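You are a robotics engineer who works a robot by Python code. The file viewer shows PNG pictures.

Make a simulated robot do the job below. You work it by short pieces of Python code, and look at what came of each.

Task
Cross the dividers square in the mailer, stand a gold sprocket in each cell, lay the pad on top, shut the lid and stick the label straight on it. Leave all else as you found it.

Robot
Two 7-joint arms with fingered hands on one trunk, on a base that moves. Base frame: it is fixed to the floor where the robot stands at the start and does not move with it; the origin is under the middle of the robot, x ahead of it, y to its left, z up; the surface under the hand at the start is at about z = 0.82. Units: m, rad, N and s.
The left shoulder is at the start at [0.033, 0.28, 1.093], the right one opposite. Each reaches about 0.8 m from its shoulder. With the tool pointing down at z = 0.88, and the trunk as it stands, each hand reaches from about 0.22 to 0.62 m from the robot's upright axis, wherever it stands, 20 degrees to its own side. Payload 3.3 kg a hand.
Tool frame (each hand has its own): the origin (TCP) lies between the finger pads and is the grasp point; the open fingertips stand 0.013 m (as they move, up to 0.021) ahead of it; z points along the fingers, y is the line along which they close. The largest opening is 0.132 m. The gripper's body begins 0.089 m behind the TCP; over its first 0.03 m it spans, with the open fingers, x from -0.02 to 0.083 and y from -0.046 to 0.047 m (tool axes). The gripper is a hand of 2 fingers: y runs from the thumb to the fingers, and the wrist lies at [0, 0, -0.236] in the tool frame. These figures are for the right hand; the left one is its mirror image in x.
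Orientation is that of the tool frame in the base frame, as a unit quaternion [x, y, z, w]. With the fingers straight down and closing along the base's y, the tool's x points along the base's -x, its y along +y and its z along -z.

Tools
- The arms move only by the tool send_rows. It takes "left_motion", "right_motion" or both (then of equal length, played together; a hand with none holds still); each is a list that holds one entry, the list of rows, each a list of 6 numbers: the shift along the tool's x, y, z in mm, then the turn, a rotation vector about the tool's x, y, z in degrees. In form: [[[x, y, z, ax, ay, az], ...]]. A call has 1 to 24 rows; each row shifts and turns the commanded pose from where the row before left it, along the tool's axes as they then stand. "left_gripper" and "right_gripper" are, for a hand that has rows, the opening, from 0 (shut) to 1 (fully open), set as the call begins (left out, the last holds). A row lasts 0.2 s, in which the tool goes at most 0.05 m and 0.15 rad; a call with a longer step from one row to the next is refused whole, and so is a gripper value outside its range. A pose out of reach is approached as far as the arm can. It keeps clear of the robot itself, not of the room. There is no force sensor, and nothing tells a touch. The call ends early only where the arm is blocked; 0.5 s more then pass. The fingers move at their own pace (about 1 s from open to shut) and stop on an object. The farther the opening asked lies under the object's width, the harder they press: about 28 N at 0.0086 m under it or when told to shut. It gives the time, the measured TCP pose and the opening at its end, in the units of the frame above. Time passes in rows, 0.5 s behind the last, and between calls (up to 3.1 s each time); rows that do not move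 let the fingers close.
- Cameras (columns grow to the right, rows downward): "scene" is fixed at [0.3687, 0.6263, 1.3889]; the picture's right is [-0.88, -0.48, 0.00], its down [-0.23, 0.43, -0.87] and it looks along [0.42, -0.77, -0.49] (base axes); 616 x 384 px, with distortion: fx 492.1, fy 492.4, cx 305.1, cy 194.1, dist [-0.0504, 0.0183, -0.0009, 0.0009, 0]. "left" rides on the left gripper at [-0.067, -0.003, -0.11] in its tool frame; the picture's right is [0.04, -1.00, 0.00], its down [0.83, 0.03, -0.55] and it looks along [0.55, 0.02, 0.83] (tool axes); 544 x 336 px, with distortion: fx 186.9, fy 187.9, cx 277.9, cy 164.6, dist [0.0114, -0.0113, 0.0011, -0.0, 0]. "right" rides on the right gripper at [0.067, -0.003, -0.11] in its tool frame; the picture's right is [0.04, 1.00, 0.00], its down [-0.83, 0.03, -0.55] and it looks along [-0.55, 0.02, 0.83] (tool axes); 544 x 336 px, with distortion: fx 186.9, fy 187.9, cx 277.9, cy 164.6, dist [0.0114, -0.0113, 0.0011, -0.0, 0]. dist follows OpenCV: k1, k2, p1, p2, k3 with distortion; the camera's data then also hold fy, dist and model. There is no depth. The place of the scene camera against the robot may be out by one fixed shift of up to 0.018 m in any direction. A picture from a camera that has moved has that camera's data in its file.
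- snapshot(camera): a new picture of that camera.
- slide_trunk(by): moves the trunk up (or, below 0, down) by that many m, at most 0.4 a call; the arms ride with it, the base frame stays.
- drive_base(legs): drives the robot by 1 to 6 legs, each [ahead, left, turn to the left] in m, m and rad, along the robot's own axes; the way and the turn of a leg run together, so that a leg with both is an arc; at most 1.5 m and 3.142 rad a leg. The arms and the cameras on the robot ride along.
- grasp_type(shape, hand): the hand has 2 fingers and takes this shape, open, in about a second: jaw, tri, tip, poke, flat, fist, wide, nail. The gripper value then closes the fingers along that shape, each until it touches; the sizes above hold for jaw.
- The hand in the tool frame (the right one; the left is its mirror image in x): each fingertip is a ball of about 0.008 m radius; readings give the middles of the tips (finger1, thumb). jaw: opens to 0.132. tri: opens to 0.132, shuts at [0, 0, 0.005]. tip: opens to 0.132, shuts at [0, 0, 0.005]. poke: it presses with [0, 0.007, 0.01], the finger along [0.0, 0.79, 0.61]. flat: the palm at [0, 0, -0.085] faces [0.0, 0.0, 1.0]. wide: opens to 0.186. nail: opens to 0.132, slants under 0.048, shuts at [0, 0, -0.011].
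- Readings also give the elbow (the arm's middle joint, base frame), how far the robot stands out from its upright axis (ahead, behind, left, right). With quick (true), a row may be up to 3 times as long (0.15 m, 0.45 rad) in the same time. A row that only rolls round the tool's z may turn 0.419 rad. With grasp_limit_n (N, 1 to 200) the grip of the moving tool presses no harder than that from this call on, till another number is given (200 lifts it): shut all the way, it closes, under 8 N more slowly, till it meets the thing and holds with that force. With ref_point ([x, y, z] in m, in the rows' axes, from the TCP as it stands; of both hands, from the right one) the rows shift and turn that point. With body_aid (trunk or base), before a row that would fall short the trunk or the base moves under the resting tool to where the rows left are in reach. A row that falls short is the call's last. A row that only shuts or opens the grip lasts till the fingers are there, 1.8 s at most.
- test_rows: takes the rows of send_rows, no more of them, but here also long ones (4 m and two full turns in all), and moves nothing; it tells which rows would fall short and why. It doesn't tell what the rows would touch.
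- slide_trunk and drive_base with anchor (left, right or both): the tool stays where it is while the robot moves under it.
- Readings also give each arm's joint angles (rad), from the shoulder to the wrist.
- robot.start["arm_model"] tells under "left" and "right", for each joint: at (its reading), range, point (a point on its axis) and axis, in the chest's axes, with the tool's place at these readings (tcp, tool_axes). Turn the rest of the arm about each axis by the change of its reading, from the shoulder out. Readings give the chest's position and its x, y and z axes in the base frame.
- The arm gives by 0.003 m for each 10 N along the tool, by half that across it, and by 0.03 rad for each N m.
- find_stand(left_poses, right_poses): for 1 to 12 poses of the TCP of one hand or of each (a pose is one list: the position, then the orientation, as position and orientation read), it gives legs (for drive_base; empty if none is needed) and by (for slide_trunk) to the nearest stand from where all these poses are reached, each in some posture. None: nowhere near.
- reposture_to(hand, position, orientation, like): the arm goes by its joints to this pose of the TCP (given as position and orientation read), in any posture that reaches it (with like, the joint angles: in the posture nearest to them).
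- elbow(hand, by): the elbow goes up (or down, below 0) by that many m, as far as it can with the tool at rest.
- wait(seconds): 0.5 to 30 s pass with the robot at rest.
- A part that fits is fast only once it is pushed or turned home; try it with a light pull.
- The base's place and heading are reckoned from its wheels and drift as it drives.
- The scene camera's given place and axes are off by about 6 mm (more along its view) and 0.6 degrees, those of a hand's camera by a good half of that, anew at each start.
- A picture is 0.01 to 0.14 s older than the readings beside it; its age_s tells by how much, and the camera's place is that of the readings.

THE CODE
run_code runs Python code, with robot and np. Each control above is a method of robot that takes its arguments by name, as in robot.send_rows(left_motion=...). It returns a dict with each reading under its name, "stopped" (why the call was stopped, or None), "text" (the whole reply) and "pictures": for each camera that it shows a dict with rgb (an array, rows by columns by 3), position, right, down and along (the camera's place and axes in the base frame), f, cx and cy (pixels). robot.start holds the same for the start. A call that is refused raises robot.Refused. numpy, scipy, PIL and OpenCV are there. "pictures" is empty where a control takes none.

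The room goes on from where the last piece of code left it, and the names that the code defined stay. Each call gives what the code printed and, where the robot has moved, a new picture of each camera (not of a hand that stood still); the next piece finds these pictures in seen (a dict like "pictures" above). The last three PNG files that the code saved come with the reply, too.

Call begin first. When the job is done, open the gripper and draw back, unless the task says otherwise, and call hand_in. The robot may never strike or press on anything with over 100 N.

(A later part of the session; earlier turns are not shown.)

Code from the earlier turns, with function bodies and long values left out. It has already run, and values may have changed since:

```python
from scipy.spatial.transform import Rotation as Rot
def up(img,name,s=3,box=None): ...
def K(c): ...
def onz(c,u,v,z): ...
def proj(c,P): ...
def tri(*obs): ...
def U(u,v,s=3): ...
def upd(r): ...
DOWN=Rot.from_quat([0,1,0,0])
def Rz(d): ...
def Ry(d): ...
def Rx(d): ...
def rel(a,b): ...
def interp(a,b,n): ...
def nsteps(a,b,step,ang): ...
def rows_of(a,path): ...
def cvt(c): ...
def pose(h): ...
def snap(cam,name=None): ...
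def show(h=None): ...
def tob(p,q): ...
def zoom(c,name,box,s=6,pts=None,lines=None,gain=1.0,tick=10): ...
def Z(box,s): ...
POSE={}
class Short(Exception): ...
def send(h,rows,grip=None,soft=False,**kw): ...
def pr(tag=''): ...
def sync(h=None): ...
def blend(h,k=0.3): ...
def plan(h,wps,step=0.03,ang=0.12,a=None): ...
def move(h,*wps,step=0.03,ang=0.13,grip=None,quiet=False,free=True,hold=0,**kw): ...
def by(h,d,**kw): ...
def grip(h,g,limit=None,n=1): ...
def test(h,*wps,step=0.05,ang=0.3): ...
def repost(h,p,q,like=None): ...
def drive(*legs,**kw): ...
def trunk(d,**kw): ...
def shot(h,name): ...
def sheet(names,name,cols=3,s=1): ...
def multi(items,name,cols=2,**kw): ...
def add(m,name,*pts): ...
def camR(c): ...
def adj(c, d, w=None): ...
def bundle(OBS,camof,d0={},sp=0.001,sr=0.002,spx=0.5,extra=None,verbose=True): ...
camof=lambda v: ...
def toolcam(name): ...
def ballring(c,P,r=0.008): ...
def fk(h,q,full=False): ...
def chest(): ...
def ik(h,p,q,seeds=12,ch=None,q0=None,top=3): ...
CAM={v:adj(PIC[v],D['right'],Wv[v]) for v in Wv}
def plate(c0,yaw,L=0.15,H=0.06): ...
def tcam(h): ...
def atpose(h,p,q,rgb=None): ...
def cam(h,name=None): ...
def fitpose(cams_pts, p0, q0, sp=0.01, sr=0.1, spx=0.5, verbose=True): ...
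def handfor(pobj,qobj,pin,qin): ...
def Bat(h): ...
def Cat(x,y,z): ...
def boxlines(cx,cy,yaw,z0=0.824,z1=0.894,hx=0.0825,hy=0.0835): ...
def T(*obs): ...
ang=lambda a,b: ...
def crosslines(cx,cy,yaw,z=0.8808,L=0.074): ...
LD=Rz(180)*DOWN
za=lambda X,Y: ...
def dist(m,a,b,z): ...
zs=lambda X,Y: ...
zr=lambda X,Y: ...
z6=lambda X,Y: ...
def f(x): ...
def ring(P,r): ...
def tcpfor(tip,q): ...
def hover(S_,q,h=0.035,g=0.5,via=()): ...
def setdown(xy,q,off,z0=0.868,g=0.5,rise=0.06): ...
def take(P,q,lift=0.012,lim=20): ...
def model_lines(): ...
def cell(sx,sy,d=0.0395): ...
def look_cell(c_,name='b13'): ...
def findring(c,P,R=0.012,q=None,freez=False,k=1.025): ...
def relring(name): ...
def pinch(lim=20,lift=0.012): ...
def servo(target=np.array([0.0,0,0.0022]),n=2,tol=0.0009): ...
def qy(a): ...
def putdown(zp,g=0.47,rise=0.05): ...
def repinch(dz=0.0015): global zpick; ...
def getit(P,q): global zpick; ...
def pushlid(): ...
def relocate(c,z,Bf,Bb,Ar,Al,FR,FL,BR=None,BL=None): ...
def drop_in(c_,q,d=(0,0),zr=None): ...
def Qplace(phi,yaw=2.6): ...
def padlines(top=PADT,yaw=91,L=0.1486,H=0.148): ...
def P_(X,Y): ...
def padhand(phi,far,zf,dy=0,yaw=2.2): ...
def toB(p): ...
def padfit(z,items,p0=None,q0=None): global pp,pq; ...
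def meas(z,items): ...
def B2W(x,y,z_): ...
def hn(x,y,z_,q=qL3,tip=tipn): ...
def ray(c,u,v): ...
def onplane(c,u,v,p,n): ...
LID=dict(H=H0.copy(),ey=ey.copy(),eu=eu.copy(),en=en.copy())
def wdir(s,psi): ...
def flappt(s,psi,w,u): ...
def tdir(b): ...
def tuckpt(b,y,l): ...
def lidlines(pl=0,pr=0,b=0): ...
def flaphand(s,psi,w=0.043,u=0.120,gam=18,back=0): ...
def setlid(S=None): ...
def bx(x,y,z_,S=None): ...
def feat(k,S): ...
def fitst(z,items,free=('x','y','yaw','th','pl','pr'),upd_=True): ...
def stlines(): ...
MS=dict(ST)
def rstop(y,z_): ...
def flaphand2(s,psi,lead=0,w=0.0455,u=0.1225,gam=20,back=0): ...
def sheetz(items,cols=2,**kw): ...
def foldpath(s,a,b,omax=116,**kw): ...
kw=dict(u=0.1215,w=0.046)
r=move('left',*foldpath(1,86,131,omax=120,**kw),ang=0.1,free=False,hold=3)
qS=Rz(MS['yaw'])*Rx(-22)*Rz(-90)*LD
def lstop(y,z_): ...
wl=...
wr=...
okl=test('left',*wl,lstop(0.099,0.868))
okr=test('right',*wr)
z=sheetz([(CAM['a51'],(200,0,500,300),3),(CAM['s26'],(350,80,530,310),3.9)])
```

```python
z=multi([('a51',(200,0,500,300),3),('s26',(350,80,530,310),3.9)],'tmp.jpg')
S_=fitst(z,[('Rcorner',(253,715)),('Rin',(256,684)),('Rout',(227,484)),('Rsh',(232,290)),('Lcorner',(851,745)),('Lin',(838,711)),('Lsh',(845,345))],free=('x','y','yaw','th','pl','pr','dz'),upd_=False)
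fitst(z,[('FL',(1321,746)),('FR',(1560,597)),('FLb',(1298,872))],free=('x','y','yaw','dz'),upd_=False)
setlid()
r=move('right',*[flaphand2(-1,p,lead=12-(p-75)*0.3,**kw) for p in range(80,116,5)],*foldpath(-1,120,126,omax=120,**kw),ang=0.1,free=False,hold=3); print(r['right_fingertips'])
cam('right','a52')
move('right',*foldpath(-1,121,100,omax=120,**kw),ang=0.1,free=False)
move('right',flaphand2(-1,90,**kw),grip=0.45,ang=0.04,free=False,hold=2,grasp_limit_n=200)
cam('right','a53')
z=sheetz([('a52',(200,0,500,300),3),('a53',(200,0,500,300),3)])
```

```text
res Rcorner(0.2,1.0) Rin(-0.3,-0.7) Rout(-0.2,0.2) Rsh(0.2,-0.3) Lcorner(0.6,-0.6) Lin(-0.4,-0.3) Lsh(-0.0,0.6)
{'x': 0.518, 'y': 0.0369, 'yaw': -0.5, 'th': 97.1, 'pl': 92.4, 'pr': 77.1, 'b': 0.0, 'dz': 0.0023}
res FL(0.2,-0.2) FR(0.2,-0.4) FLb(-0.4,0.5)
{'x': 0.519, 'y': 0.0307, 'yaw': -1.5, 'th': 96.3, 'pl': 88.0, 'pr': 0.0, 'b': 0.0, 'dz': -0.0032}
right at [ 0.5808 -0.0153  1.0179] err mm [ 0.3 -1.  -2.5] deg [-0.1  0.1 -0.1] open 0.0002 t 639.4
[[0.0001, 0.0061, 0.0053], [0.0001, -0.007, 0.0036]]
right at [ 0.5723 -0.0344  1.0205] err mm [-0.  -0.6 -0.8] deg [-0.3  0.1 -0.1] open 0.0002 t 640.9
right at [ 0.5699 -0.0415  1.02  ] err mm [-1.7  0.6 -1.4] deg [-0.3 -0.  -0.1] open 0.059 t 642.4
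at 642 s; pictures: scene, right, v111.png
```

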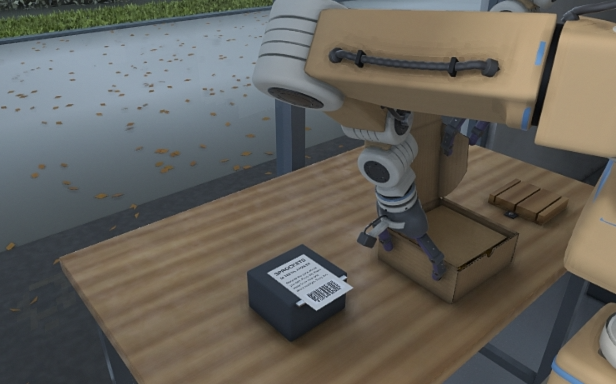

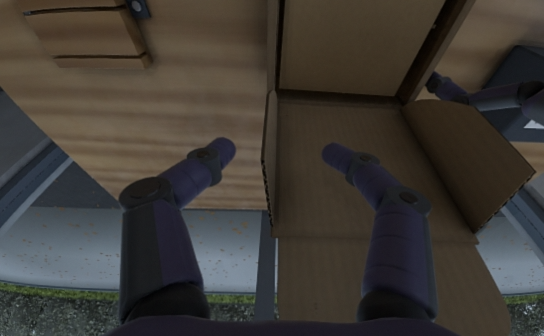

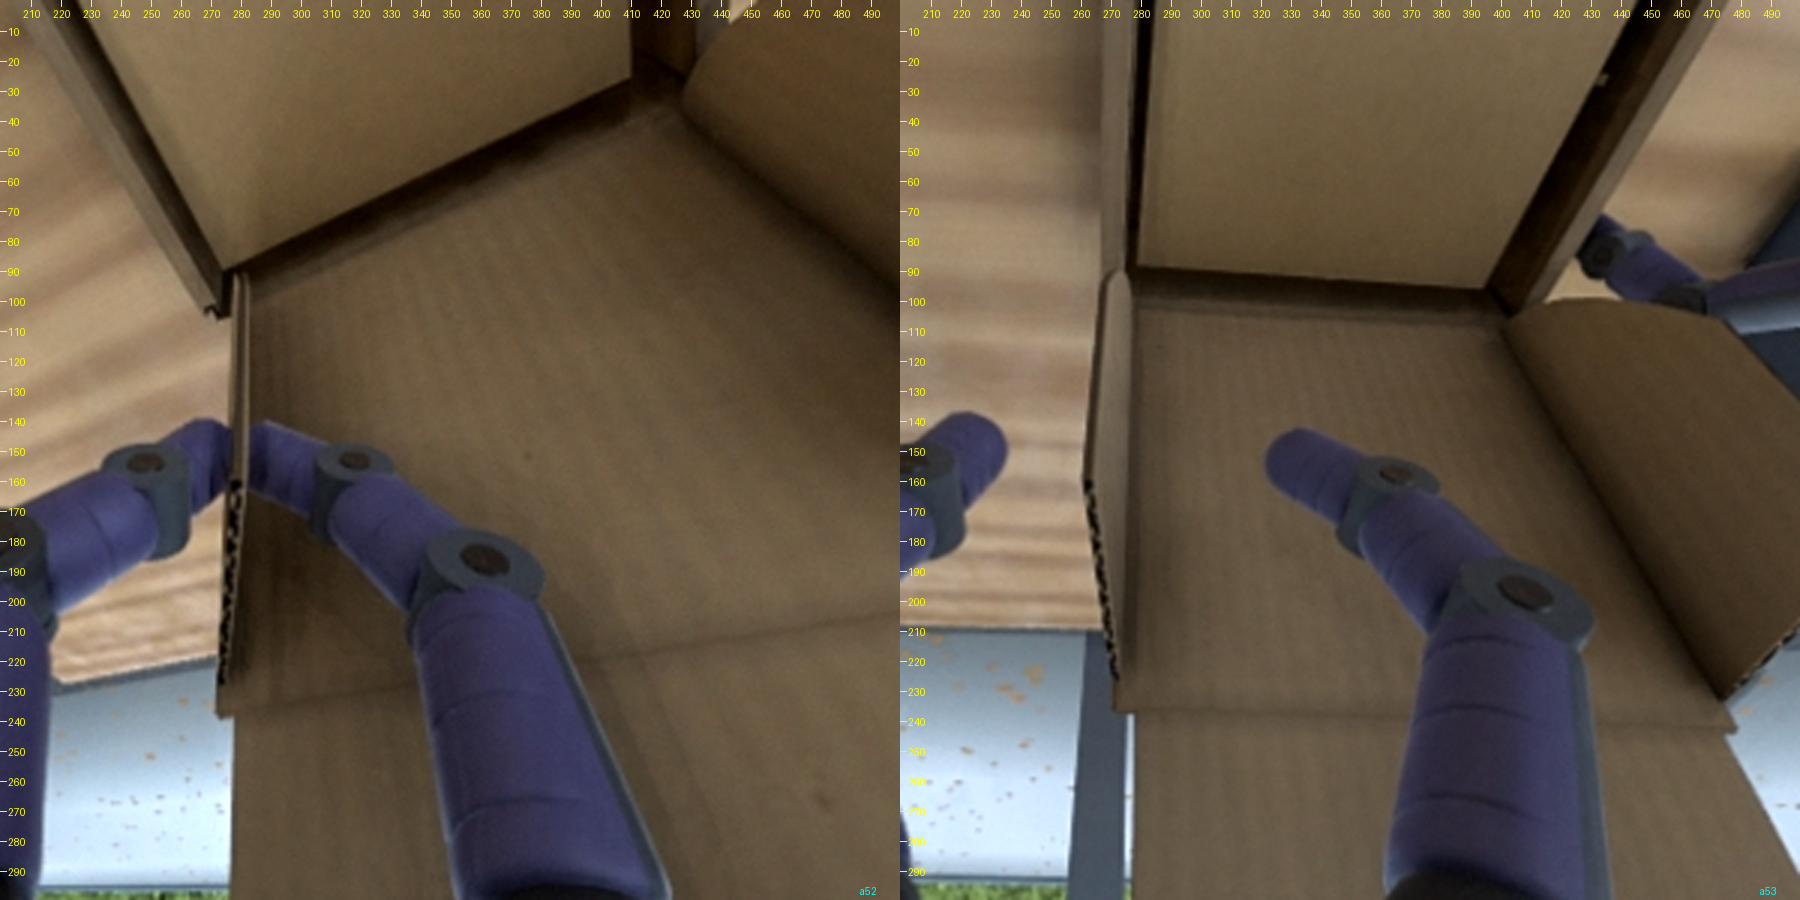

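```python
fitst(z,[('Rcorner',(216,716)),('Rin',(221,686)),('Rout',(236,484)),('Rsh',(240,280)),('BR',(205,313))],free=('x','y','yaw','th','pr','dz'),upd_=False)
S_=fitst(z,[('Rcorner',(1113,712)),('Rin',(1115,682)),('Rout',(1088,483)),('Rsh',(1104,290)),('Lcorner',(1738,733)),('Lin',(1724,699)),('Lsh',(1722,320))],free=('x','y','yaw','th','pl','pr','dz'),upd_=False)
def toM(p,S): return Rz(-S['yaw']).apply(np.array(p)-[S['x'],S['y'],S['dz']])
for nm,XY,z_ in [('pBR',(1137,265),.880),('pR',(1155,5),.880),('wallin',(1127,250),.889),('wallin',(1134,5),.889),('wallout',(1101,250),.889),('wallout',(1104,5),.889),('pBL',(1484,289),.880),('pL',(1621,5),.880),('Lin',(1700,5),.889),('Lout',(1730,5),.889)]:
    t=z(*XY); print(nm,(toM(onz(CAM[t[0]],*t[1:],z_+S_['dz']),S_)*1000).round(1))
```

```text
res Rcorner(1.4,-5.9) Rin(1.0,3.3) Rout(-5.0,-7.8) Rsh(2.7,9.4) BR(0.1,0.4)
{'x': 0.486, 'y': 0.1563, 'yaw': -34.7, 'th': 204.0, 'pl': 88.0, 'pr': -81.0, 'b': 0.0, 'dz': 0.2236}
res Rcorner(-0.2,0.7) Rin(0.0,-1.1) Rout(0.0,0.3) Rsh(-0.0,-0.1) Lcorner(0.5,-0.1) Lin(-0.3,-0.2) Lsh(-0.0,0.3)
{'x': 0.5177, 'y': 0.0366, 'yaw': -0.3, 'th': 97.2, 'pl': 92.3, 'pr': 82.9, 'b': 0.0, 'dz': 0.0015}
pBR [ 73.4 -78.1 880. ]
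pR [ -8.5 -76.6 880. ]
wallin [ 63.4 -82.5 889. ]
wallin [ -9.2 -83.  889. ]
wallout [ 64.  -92.6 889. ]
wallout [ -8.7 -91.9 889. ]
pBL [ 76.1  69.7 880. ]
pL [-16.7  66.4 880. ]
Lin [-19.5  84.2 889. ]
Lout [-20.4  93.4 889. ]
at 642 s; pictures: none, as the robot has not moved
```

```python
setlid()
move('right',flaphand2(-1,84,**kw),grip=0.2,ang=0.08,free=False,grasp_limit_n=200)
grip('right',0,limit=25)
r=move('right',*foldpath(-1,88,132,omax=120,**kw),ang=0.1,free=False,hold=3); print(r['right_fingertips'])
move('right',*foldpath(-1,127,100,omax=120,**kw),ang=0.1,free=False)
move('right',flaphand2(-1,90,**kw),grip=0.45,ang=0.04,free=False,hold=2,grasp_limit_n=200)
cam('right','a54')
z=sheetz([('a54',(200,0,500,300),3),('a54',(240,0,320,250),3.6)])
```

```text
right at [ 0.572  -0.0455  1.0197] err mm [ 0.1  1.5 -1.6] deg [-0.3 -0.   0. ] open 0.0253 t 643.3
right open 0.0045 tips [[0.0005, 0.0006, 0.0024], [-0.0004, -0.0131, 0.003]]
right at [ 0.5824 -0.01    1.0182] err mm [-1.2  0.6 -1.9] deg [-0.4  0.  -0.2] open 0.0043 t 647.7
[[0.0005, 0.0006, 0.0024], [-0.0004, -0.0131, 0.003]]
right at [ 0.5731 -0.0335  1.0204] err mm [ 0.8  0.4 -0.9] deg [-0.1  0.2 -0.3] open 0.0038 t 650.0
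right at [ 0.5718 -0.0415  1.0202] err mm [ 0.2  0.6 -1.2] deg [-0.3 -0.1 -0.1] open 0.0593 t 651.7
at 652 s; pictures: scene, v112.png
```

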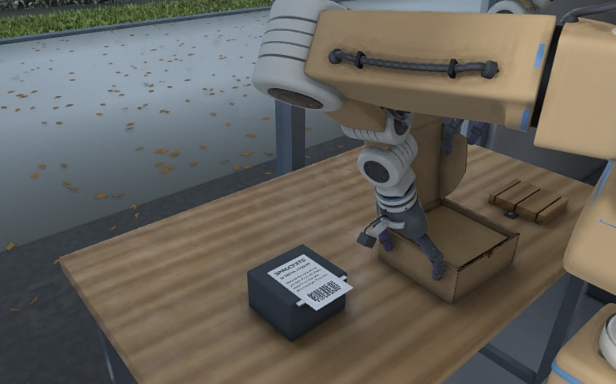

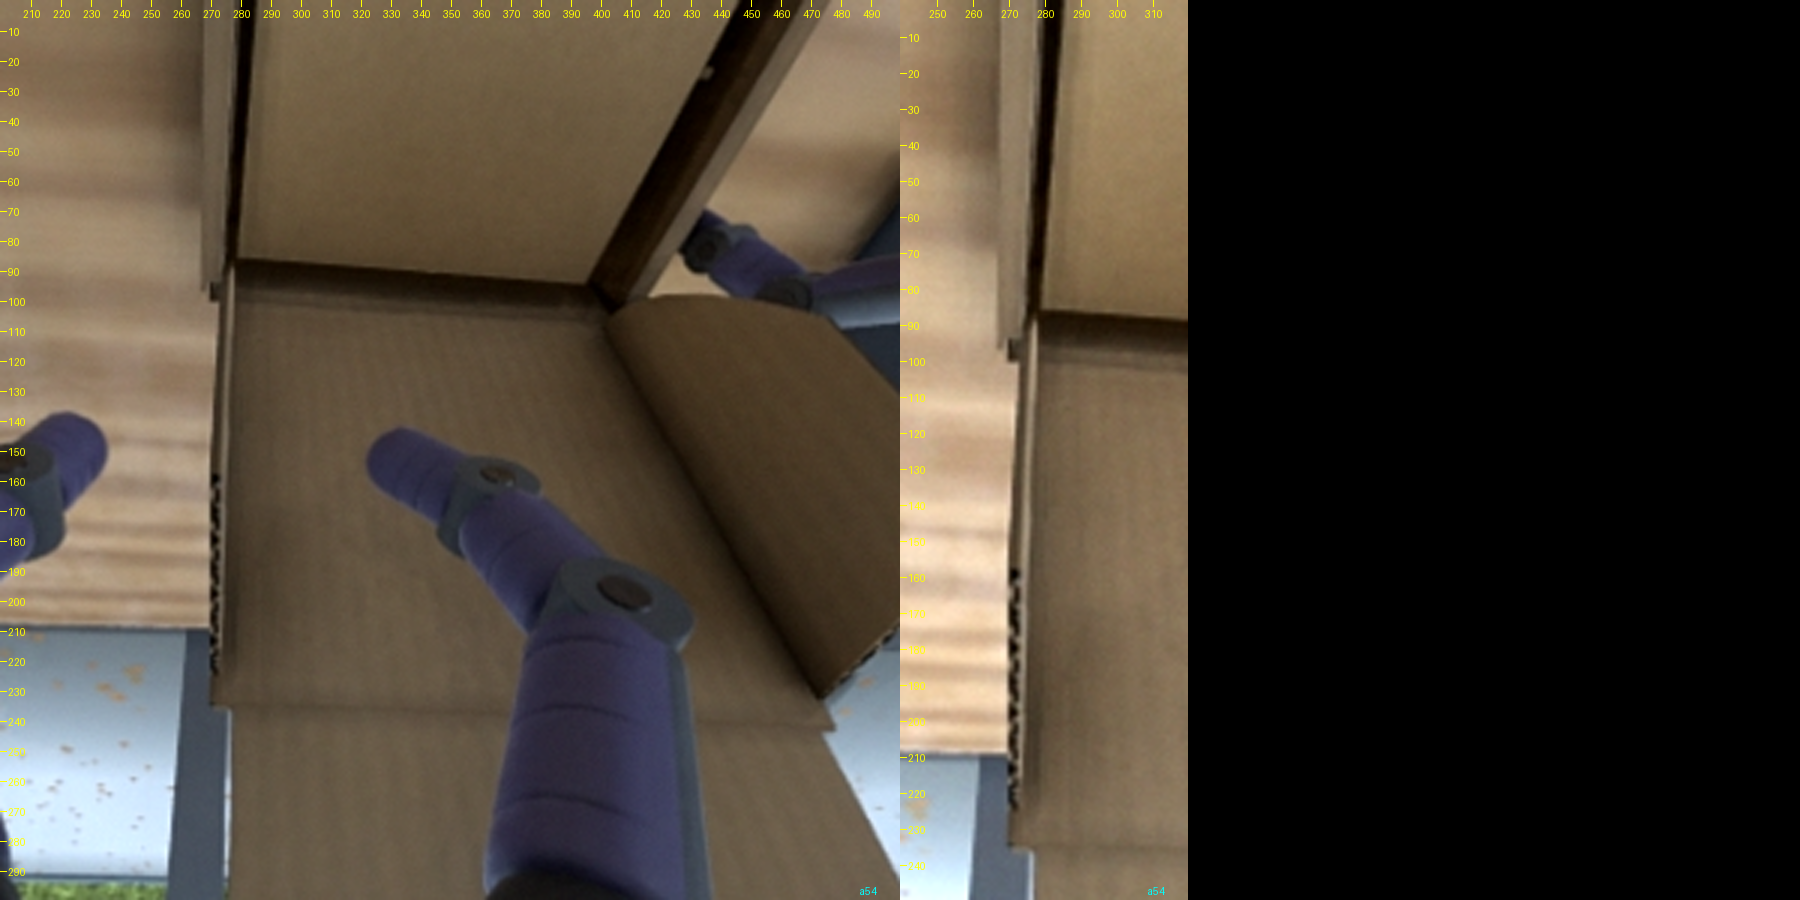

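```python
S_=fitst(z,[('BR',(201,291)),('Rcorner',(211,707)),('Rin',(215,676)),('Rout',(215,474)),('Rsh',(226,280)),('Lcorner',(835,731)),('Lin',(820,698)),('Lsh',(828,316))],free=('x','y','yaw','th','pl','pr','dz'),upd_=False)
MS.update(x=S_['x'],y=S_['y'],yaw=S_['yaw'],th=S_['th'],pr=S_['pr']); setlid()
qd=Rz(MS['yaw'])*Rx(10)*Ry(-8)*DOWN
wr=[flaphand2(-1,90,back=0.06,**kw),(np.array([0.50,-0.03,1.08]),qd),(bx(-0.012,0,1.0),qd)]
if test('right',*wr,(bx(-0.012,0,0.892),qd)):
    move('right',*wr[:1]); move('right',*wr[1:],grip=0.0)
    cam('right','a55')
    z=sheetz([('a55',(130,0,430,260),4)],cols=1)
```

```text
res BR(0.6,-0.4) Rcorner(-0.4,0.6) Rin(-0.6,-0.9) Rout(0.2,0.3) Rsh(-0.3,0.2) Lcorner(0.6,-0.3) Lin(0.1,-0.7) Lsh(-0.1,1.0)
{'x': 0.517, 'y': 0.0371, 'yaw': -0.9, 'th': 97.3, 'pl': 90.9, 'pr': 88.2, 'b': 0.0, 'dz': 0.0011}
every row is in reach
right at [ 0.5573 -0.0443  1.0796] err mm [ 0.2 -0.3 -0.9] deg [ 0.  -0.2 -0.1] open 0.0593 t 652.9
right at [0.5037 0.0354 0.9974] err mm [-1.2 -2.  -2.6] deg [-0.4  0.2  0.1] open 0.0125 t 654.6
at 655 s; pictures: scene, right, v113.png
```

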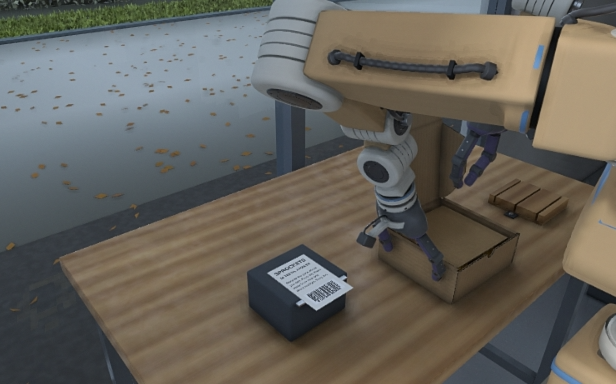

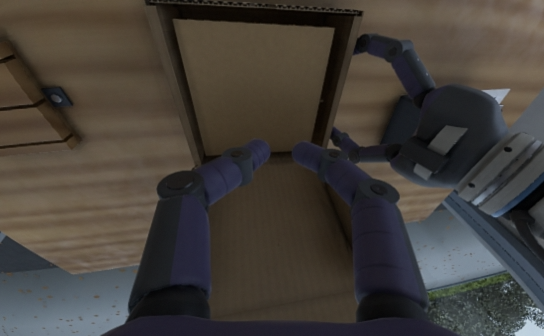

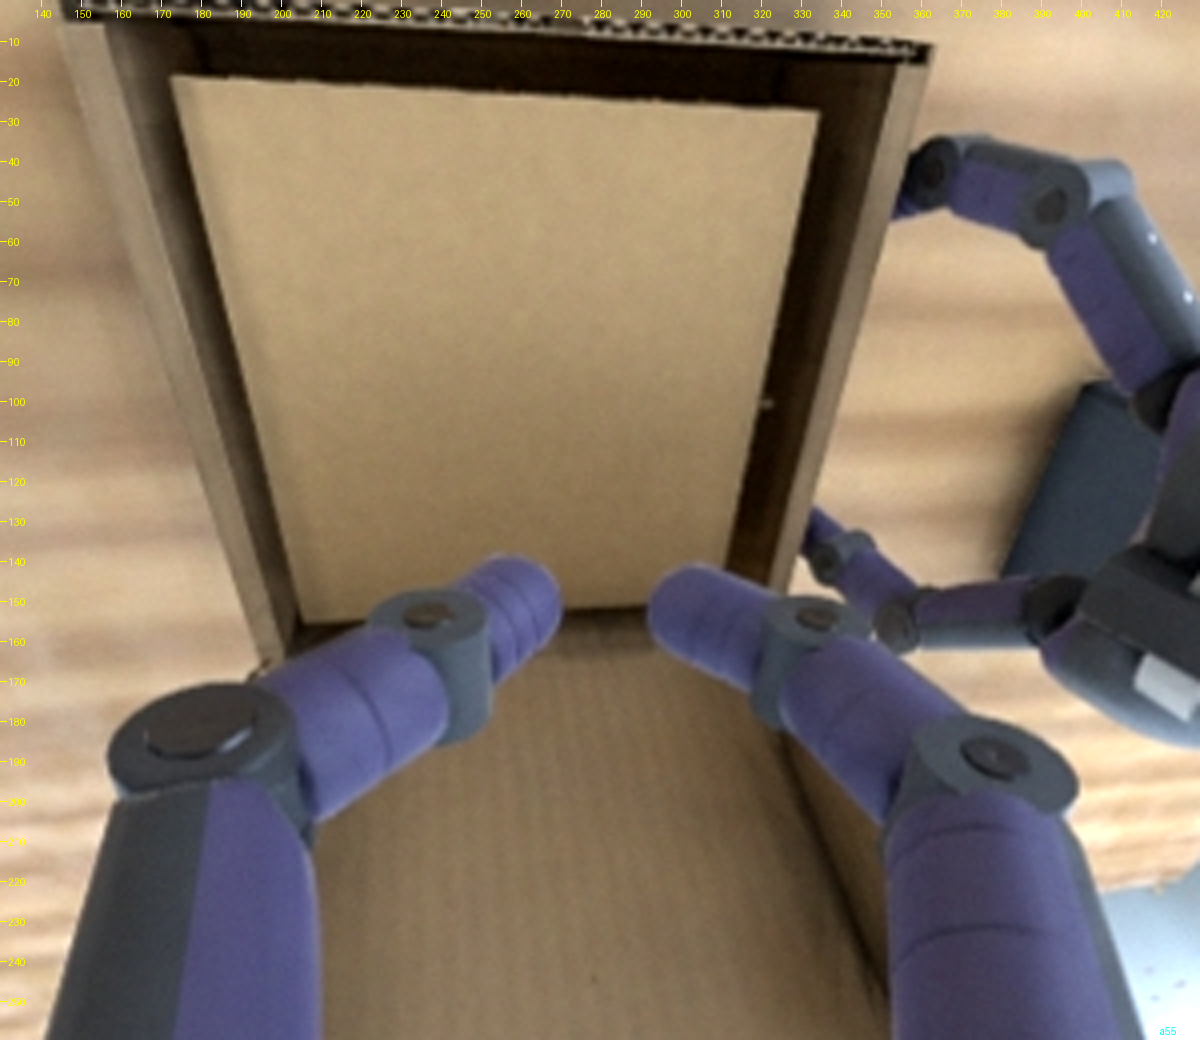

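```python
def measM(z,items,S=None):
    S=S or MS
    for nm,XY,z_ in items:
        t=z(*XY); print(nm,(toM(onz(CAM[t[0]],*t[1:],z_+S['dz']),S)*1000).round(1))
measM(z,[('pFR',(170,76),.880),('pFL',(820,112),.880),('pBR',(302,624),.880),('pL',(726,560),.880),('FRi',(104,25),.889),('FLi',(895,65),.889),('BRi',(281,650),.889),('Li',(768,585),.889),('FRo',(60,0),.889),('FLo',(934,45),.889),('Al',(773,404),.877)])
```

```text
pFR [-73.7 -75.7 880. ]
pFL [-71.6  72.3 880. ]
pBR [ 75.3 -78.9 880. ]
pL [ 59.   70.5 880. ]
FRi [-82.2 -83.2 889. ]
FLi [-81.7  84.4 889. ]
BRi [ 78.7 -85.3 889. ]
Li [ 64.5  84.5 889. ]
FRo [-85.9 -89.9 889. ]
FLo [-85.6  92.7 889. ]
Al [  3.   77.4 877. ]
at 655 s; pictures: none, as the robot has not moved
```

```python
move('right',(bx(-0.004,-0.006,0.905),qd),grip=0.0)
move('right',(bx(-0.004,-0.006,0.8935),qd),step=0.003)
cam('right','a56')
move('right',(bx(0.000,-0.002,0.8935),qd),step=0.0012,free=False)
cam('right','a57')
move('right',(bx(0.000,-0.002,0.905),qd),step=0.004,quiet=True)
move('right',(bx(-0.02,0,1.0),qd),grip=0.5)
cam('right','a58')
z=sheetz([('a56',(60,0,500,260),2),('a57',(60,0,500,260),2),('a58',(140,0,380,200),3.6)])
```

```text
right at [0.5137 0.0321 0.9017] err mm [ 0.9  0.9 -3.3] deg [-0.2  0.2  0.2] open 0.0 t 656.1
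right at [0.5143 0.0313 0.8943] err mm [1.4 0.1 0.8] deg [ 0.1 -0.1 -0.1] open 0.0 t 657.3
right at [0.5175 0.0348 0.8939] err mm [ 0.6 -0.3  0.4] deg [-0.  -0.1 -0.1] open 0.0 t 659.0
right at [0.4972 0.0403 1.0033] err mm [0.3 2.8 3.3] deg [ 0.1 -0.1 -0.1] open 0.0659 t 661.5
at 661 s; pictures: scene, right, v114.png
```

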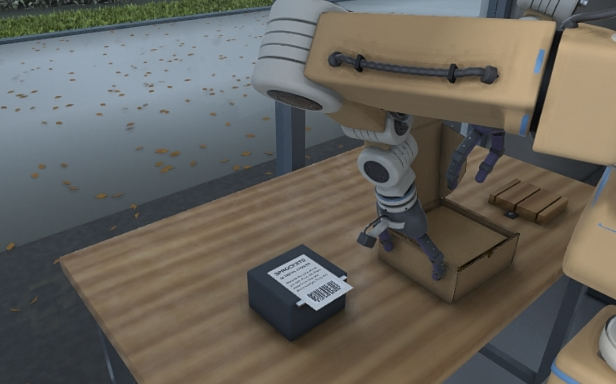

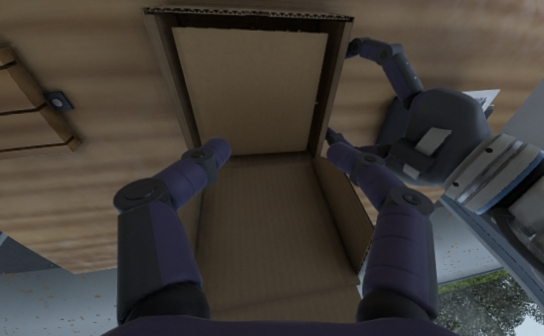

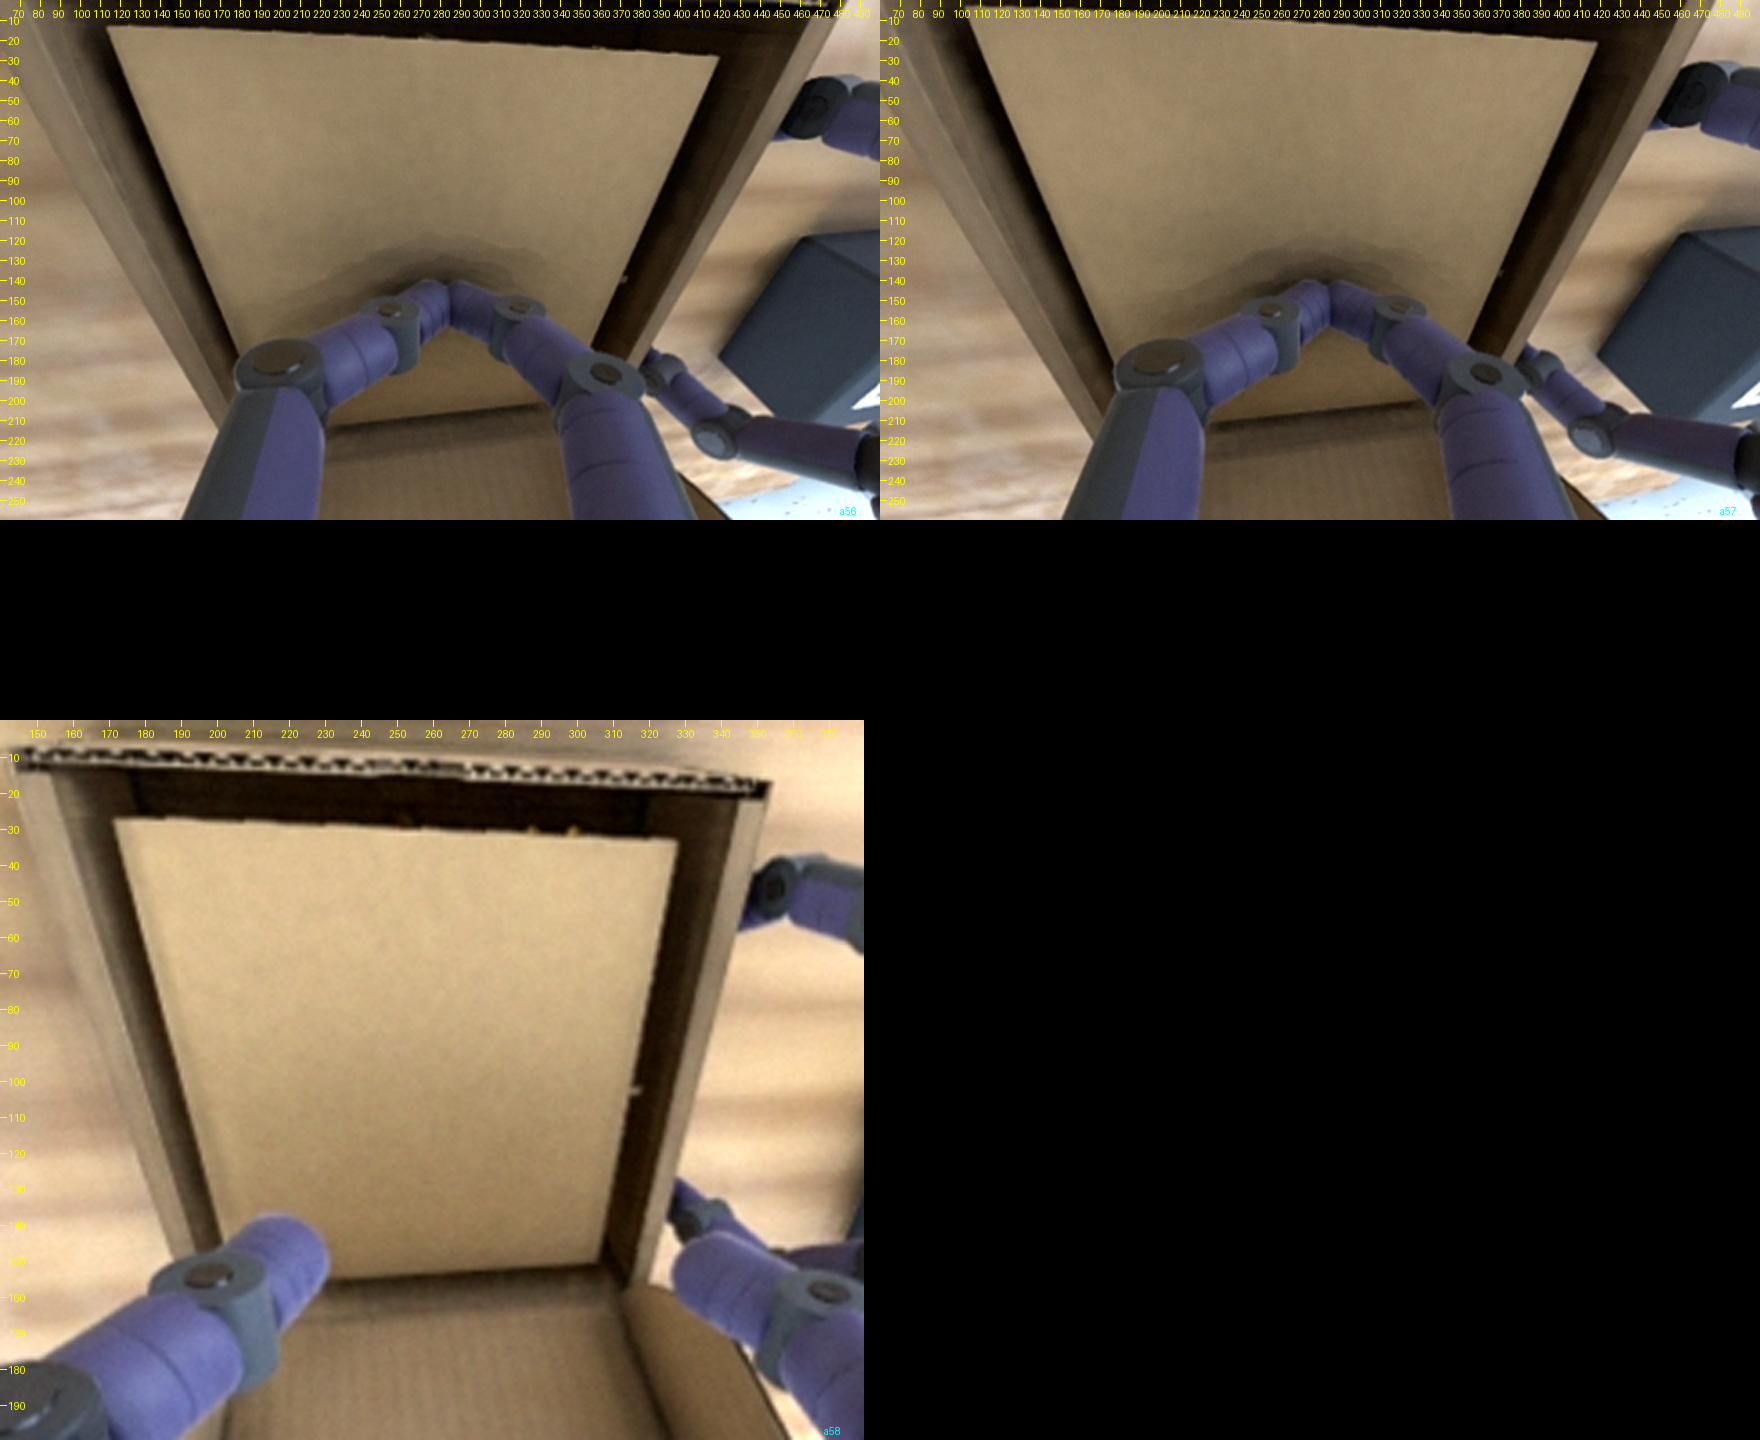

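```python
def padz(z,a,b):
    ta,tb=z(*a),z(*b); c=CAM[ta[0]]
    f=lambda zz_:np.linalg.norm(onz(c,*ta[1:],zz_)-onz(c,*tb[1:],zz_))-0.1484
    from scipy.optimize import brentq
    zz_=brentq(f,0.85,0.9); print('pad z',round(zz_,4),'tcp',((POSE[ta[0]][1]+2*POSE[ta[0]][3])/3).round(4)); return zz_
padz(z,(106,27),(721,57)); padz(z,(965,7),(1598,43)); padz(z,(113,819),(679,840))
move('right',(bx(-0.004,-0.006,0.903),qd),grip=0.0,hold=2)
move('right',(bx(-0.004,-0.006,0.891),qd),step=0.003)
cam('right','a59')
move('right',(bx(0.000,-0.002,0.891),qd),step=0.0012,free=False)
cam('right','a60')
z=sheetz([('a59',(60,0,500,260),2),('a60',(60,0,500,260),2)])
```

```text
pad z 0.8788 tcp [0.5134 0.0312 0.8938]
pad z 0.8783 tcp [0.517  0.0351 0.8935]
pad z 0.8782 tcp [0.4971 0.0385 1.0012]
right at [0.5115 0.0329 0.9041] err mm [-1.4  1.7  1.1] deg [ 0.1 -0.1 -0.1] open 0.0192 t 663.2
right at [0.5127 0.0291 0.8923] err mm [-0.2 -2.1  1.3] deg [-0.  -0.2 -0. ] open 0.0 t 664.7
right at [0.5169 0.034  0.8934] err mm [-0.1 -1.1  2.4] deg [-0.  -0.1 -0.1] open 0.0 t 666.2
at 666 s; pictures: scene, right, v115.png
```

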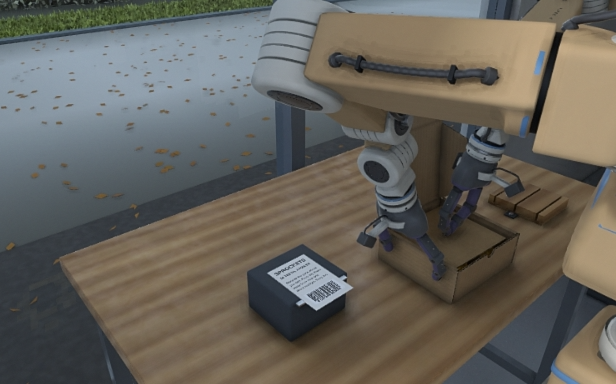

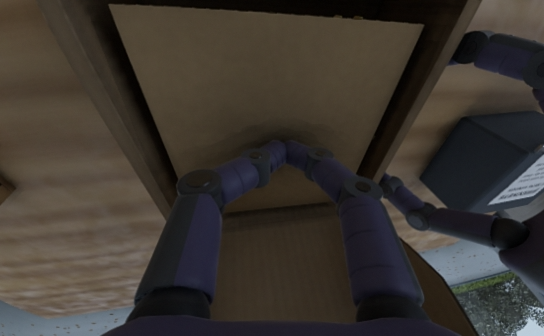

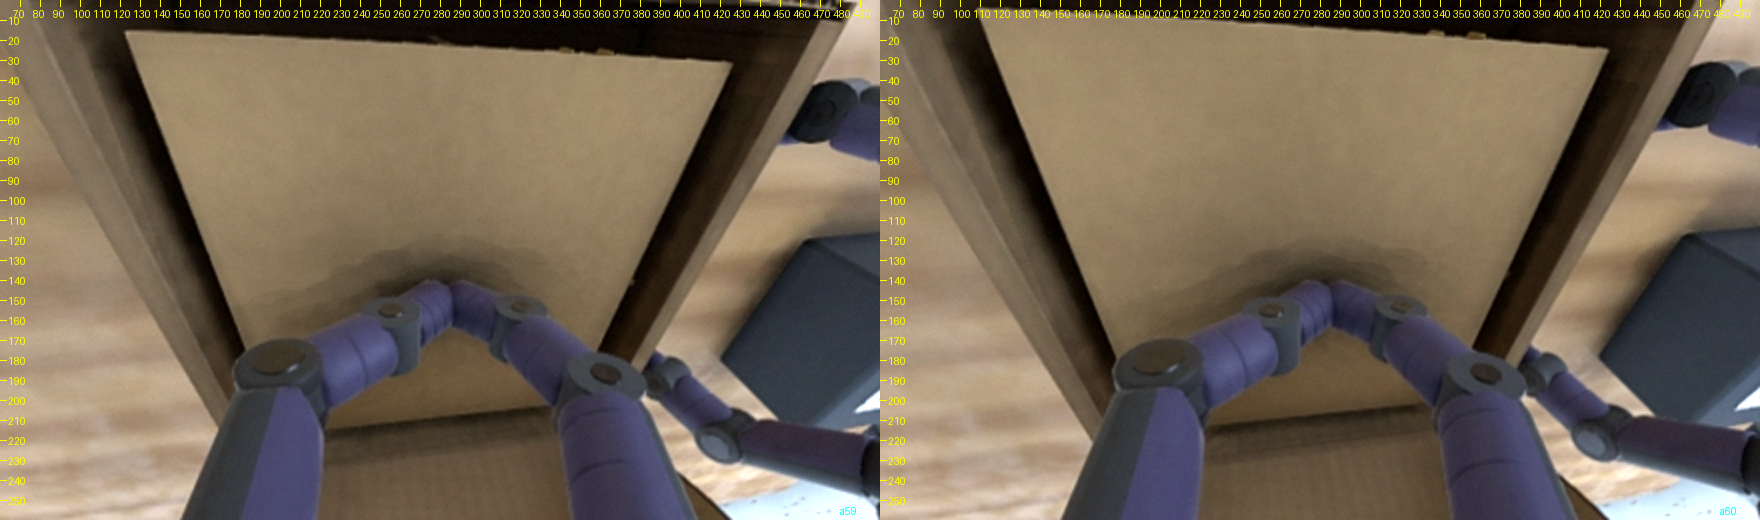

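```python
move('right',(bx(0.000,-0.002,0.905),qd),step=0.004,quiet=True)
move('right',(bx(-0.02,0,1.0),qd),grip=0.8)
cam('right','a61')
z=sheetz([('a61',(130,0,380,200),5)],cols=1)
```

```text
right at [0.4964 0.0365 1.0009] err mm [-0.6 -0.9  0.9] deg [ 0.1 -0.2 -0.1] open 0.1032 t 669.7
at 670 s; pictures: scene, right, v116.png
```

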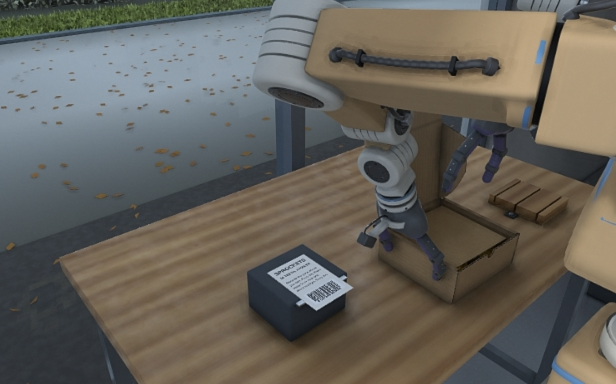

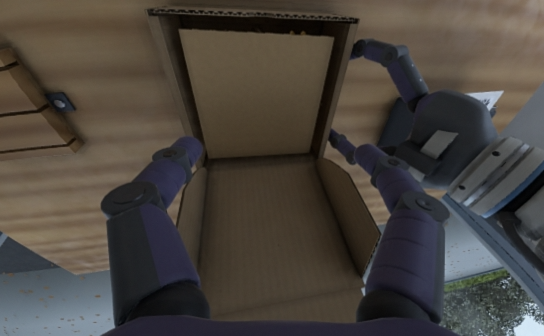

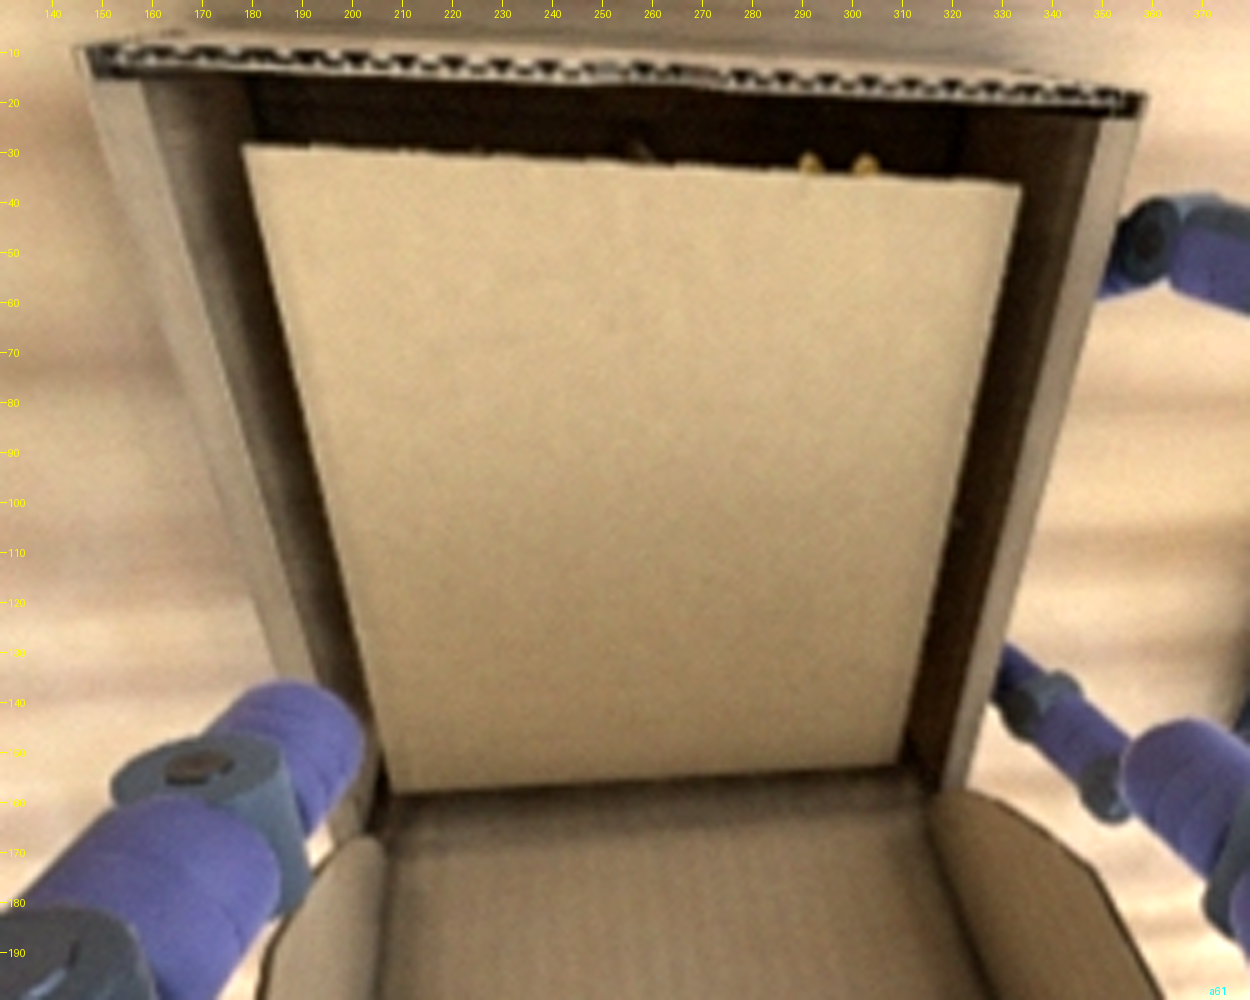

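```python
measM(z,[('pFR',(243,145),.879),('pFL',(1023,186),.879),('pBR',(391,795),.879),('pBL',(896,764),.879),('FRi',(138,80),.888),('FLi',(1102,118),.888),('Ri',(310,680),.888),('Li',(943,785),.888),('FRo',(80,47),.888),('FLo',(1148,92),.888),('Al',(962,522),.876),('Bf',(636,148),.876)])
```

```text
pFR [-73.9 -72.  879. ]
pFL [-70.7  76.5 879. ]
pBR [ 75.8 -76.3 879. ]
pBL [ 78.2  73.2 879. ]
FRi [-83.4 -83.5 888. ]
FLi [-82.9  85.6 888. ]
Ri [ 31.1 -85.4 888. ]
Li [ 80.4  85.9 888. ]
FRo [-87.5 -90.7 888. ]
FLo [-87.1  93.7 888. ]
Al [  2.   79.8 876. ]
Bf [-74.7  -2.  876. ]
at 670 s; pictures: none, as the robot has not moved
```

```python
def tuckhand(b,lead=0,l=0.047,y=-0.0,gam=40,back=0,s=-1):
    g=np.radians(gam); td=tdir(b+lead); sd=s*LID['ey']
    zt=-(np.cos(g)*td+np.sin(g)*sd); xt=-s*(np.cos(g)*sd-np.sin(g)*td)
    q=Rot.from_matrix(np.stack([xt,np.cross(zt,xt),zt],1))
    return tuckpt(b,y,l)-zt*(0.0045+back),q
def tuckat(th,b,**k):
    S=dict(MS); S['th']=th; setlid(S); r=tuckhand(b,**k); setlid(); return r
wl=[lstop(0.125,0.90),(np.array([0.515,0.19,0.99]),qS),(np.array([0.52,0.25,1.04]),Rx(-30)*Rz(-90)*LD)]
if test('left',*wl): move('left',*wl,grip=1)
for gam in (40,30,50):
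    wr=[(bx(-0.04,-0.01,1.10),qd),(bx(0.03,-0.04,1.17),Rx(30)*Rz(60)*DOWN),tuckhand(0,back=0.04,gam=gam)]
    ok=test('right',*wr,tuckhand(0,gam=gam),*[tuckhand(b,gam=gam) for b in (25,50,75,100)],tuckat(80,65,gam=gam),tuckat(60,62,gam=gam))
    if ok: break
print(gam,ok,wr[-1][0])
```

```text
every row is in reach
left at [0.5224 0.2499 1.0375] err mm [ 2.4 -0.1 -2.5] deg [-0.1  0.1 -0. ] open 0.132 t 671.9
right hand would fall short: row 20 (row 20: the arm would meet the robot's body; short by 0.003 m and 0.017 rad; another posture of the arm reaches the last pose; with body_aid the robot looks for a place from which the rows are in reach)
right hand would fall short: row 21, 22 (row 21: the arm would meet the robot's body; short by 0.023 m and 0.105 rad; another posture of the arm reaches the last pose; with body_aid the robot looks for a place from which the rows are in reach)
every row is in reach
50 True [0.6325 0.0012 1.1279]
at 672 s; pictures: scene, left
```

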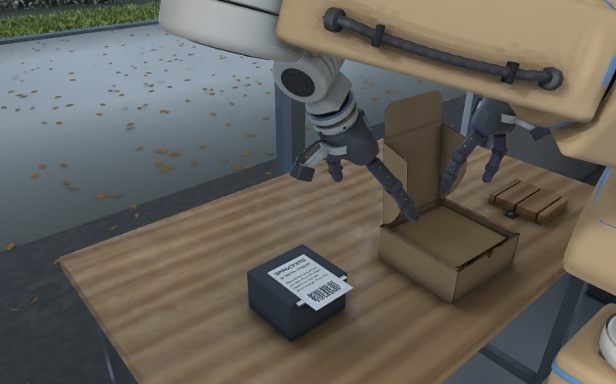

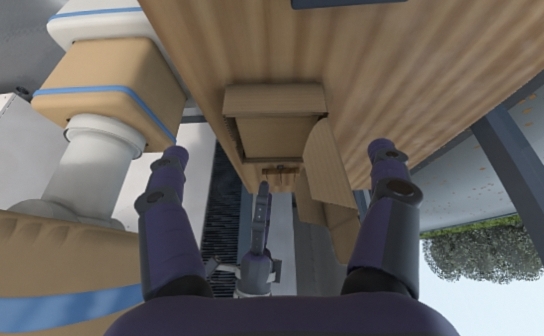

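```python
tk=dict(gam=50)
wr=[(bx(-0.04,-0.01,1.10),qd),(bx(0.03,-0.05,1.17),Rx(35)*Rz(70)*DOWN),tuckhand(0,back=0.08,**tk),tuckhand(0,back=0.04,**tk)]
if test('right',*wr):
    move('right',*wr,grip=0.3); show('right')
    cam('right','a62'); cam('left','b60'); cam('scene','s27')
    z=sheetz([(CAM['a62'],(150,0,450,260),3),(CAM['b60'],(200,60,420,320),3)],lines=stlines())
```

```text
every row is in reach
right at [0.6341 0.0021 1.1253] err mm [ 1.6  0.9 -2.6] deg [-0.2  0.4  0.2] open 0.0382 t 676.4
right p [0.6341 0.0021 1.1253] z [-0.077  0.764 -0.64 ] y [-0.991  0.012  0.134] open 0.0382 q [ 1.84  0.45 -1.9   1.34 -0.56  0.79 -0.16] elb [ 0.45 -0.34  1.35]
 chest [0.1703 0.0466 1.2817] base [0.1714, -0.0174, -0.383] trunk [-0.564, 0.197]
at 676 s; pictures: scene, right, v117.png
```

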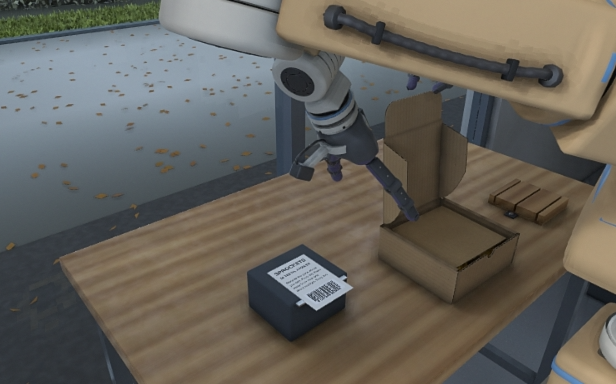

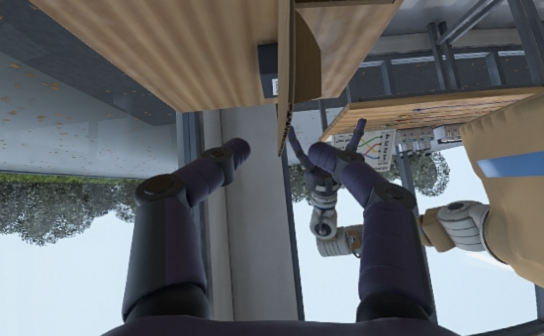

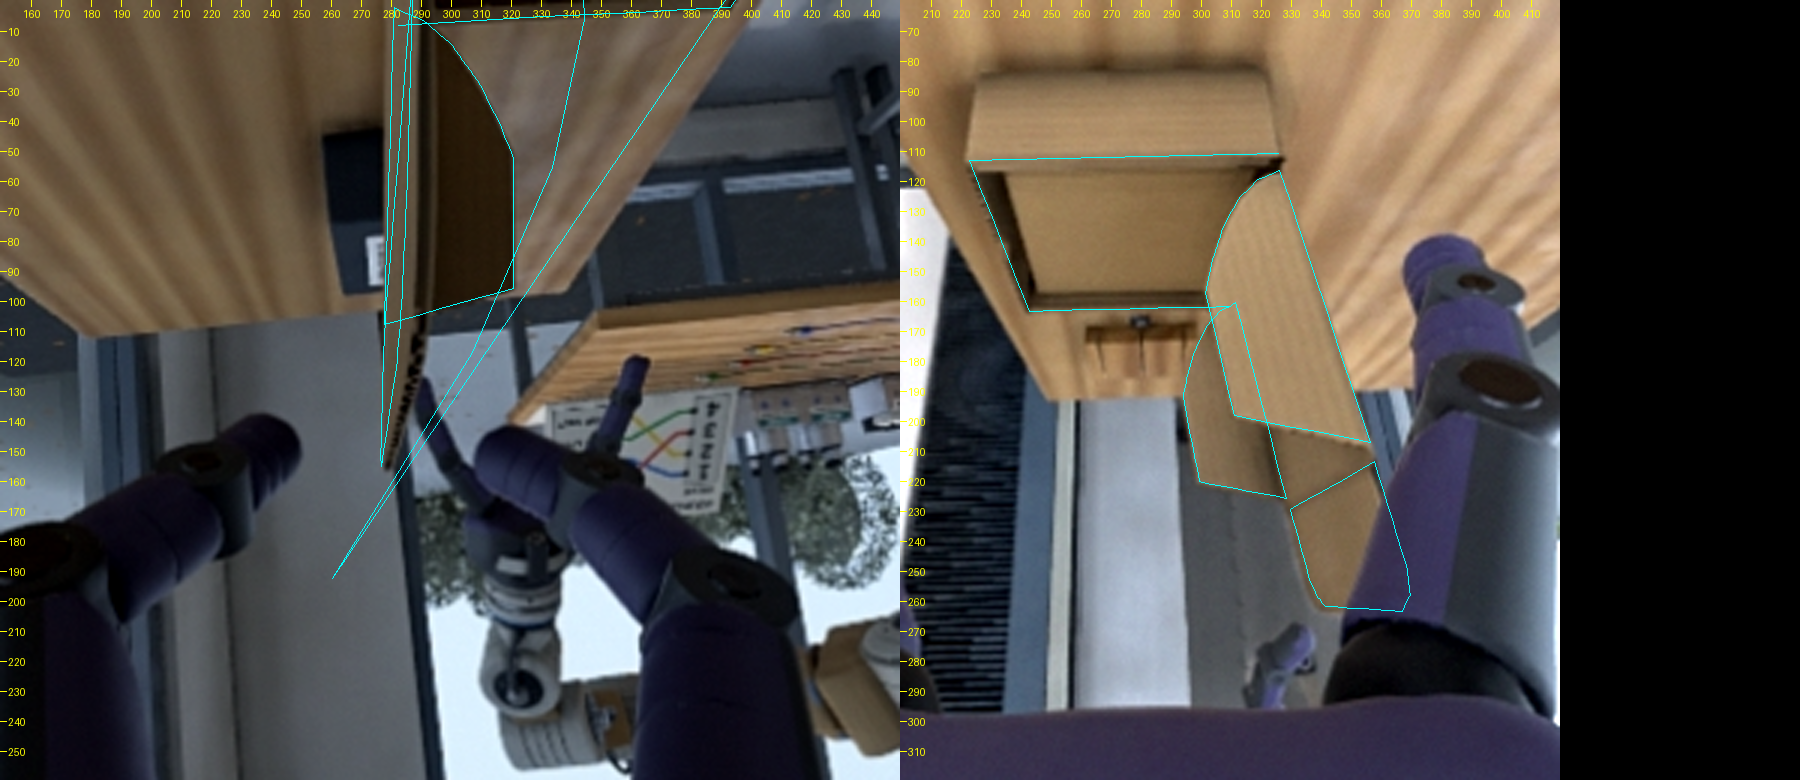

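```python
MS['th']=96.9; setlid()
move('right',tuckhand(0,**tk),step=0.012,grip=0.2,grasp_limit_n=200)
grip('right',0,limit=25)
move('right',tuckhand(2,lead=8,**tk),*[tuckhand(b,lead=12,**tk) for b in range(5,56,5)],ang=0.1,free=False)
cam('right','a63'); cam('left','b61'); cam('scene','s28')
MS['b']=55
z=sheetz([(CAM['s28'],(350,70,530,310),3.5),(CAM['b61'],(200,60,420,320),3.2)],lines=stlines())
```

```text
right at [0.629  0.0312 1.1008] err mm [ 0.8 -0.8 -1.7] deg [0.2 0.5 0.2] open 0.026 t 677.8
right open 0.0002 tips [[-0.0009, 0.0094, 0.0048], [-0.0002, -0.0033, 0.0038]]
right at [0.5842 0.032  1.0892] err mm [-0.5 -0.6  3.4] deg [ 0.3 -0.  -0.2] open 0.0002 t 683.2
at 683 s; pictures: scene, right, v118.png
```

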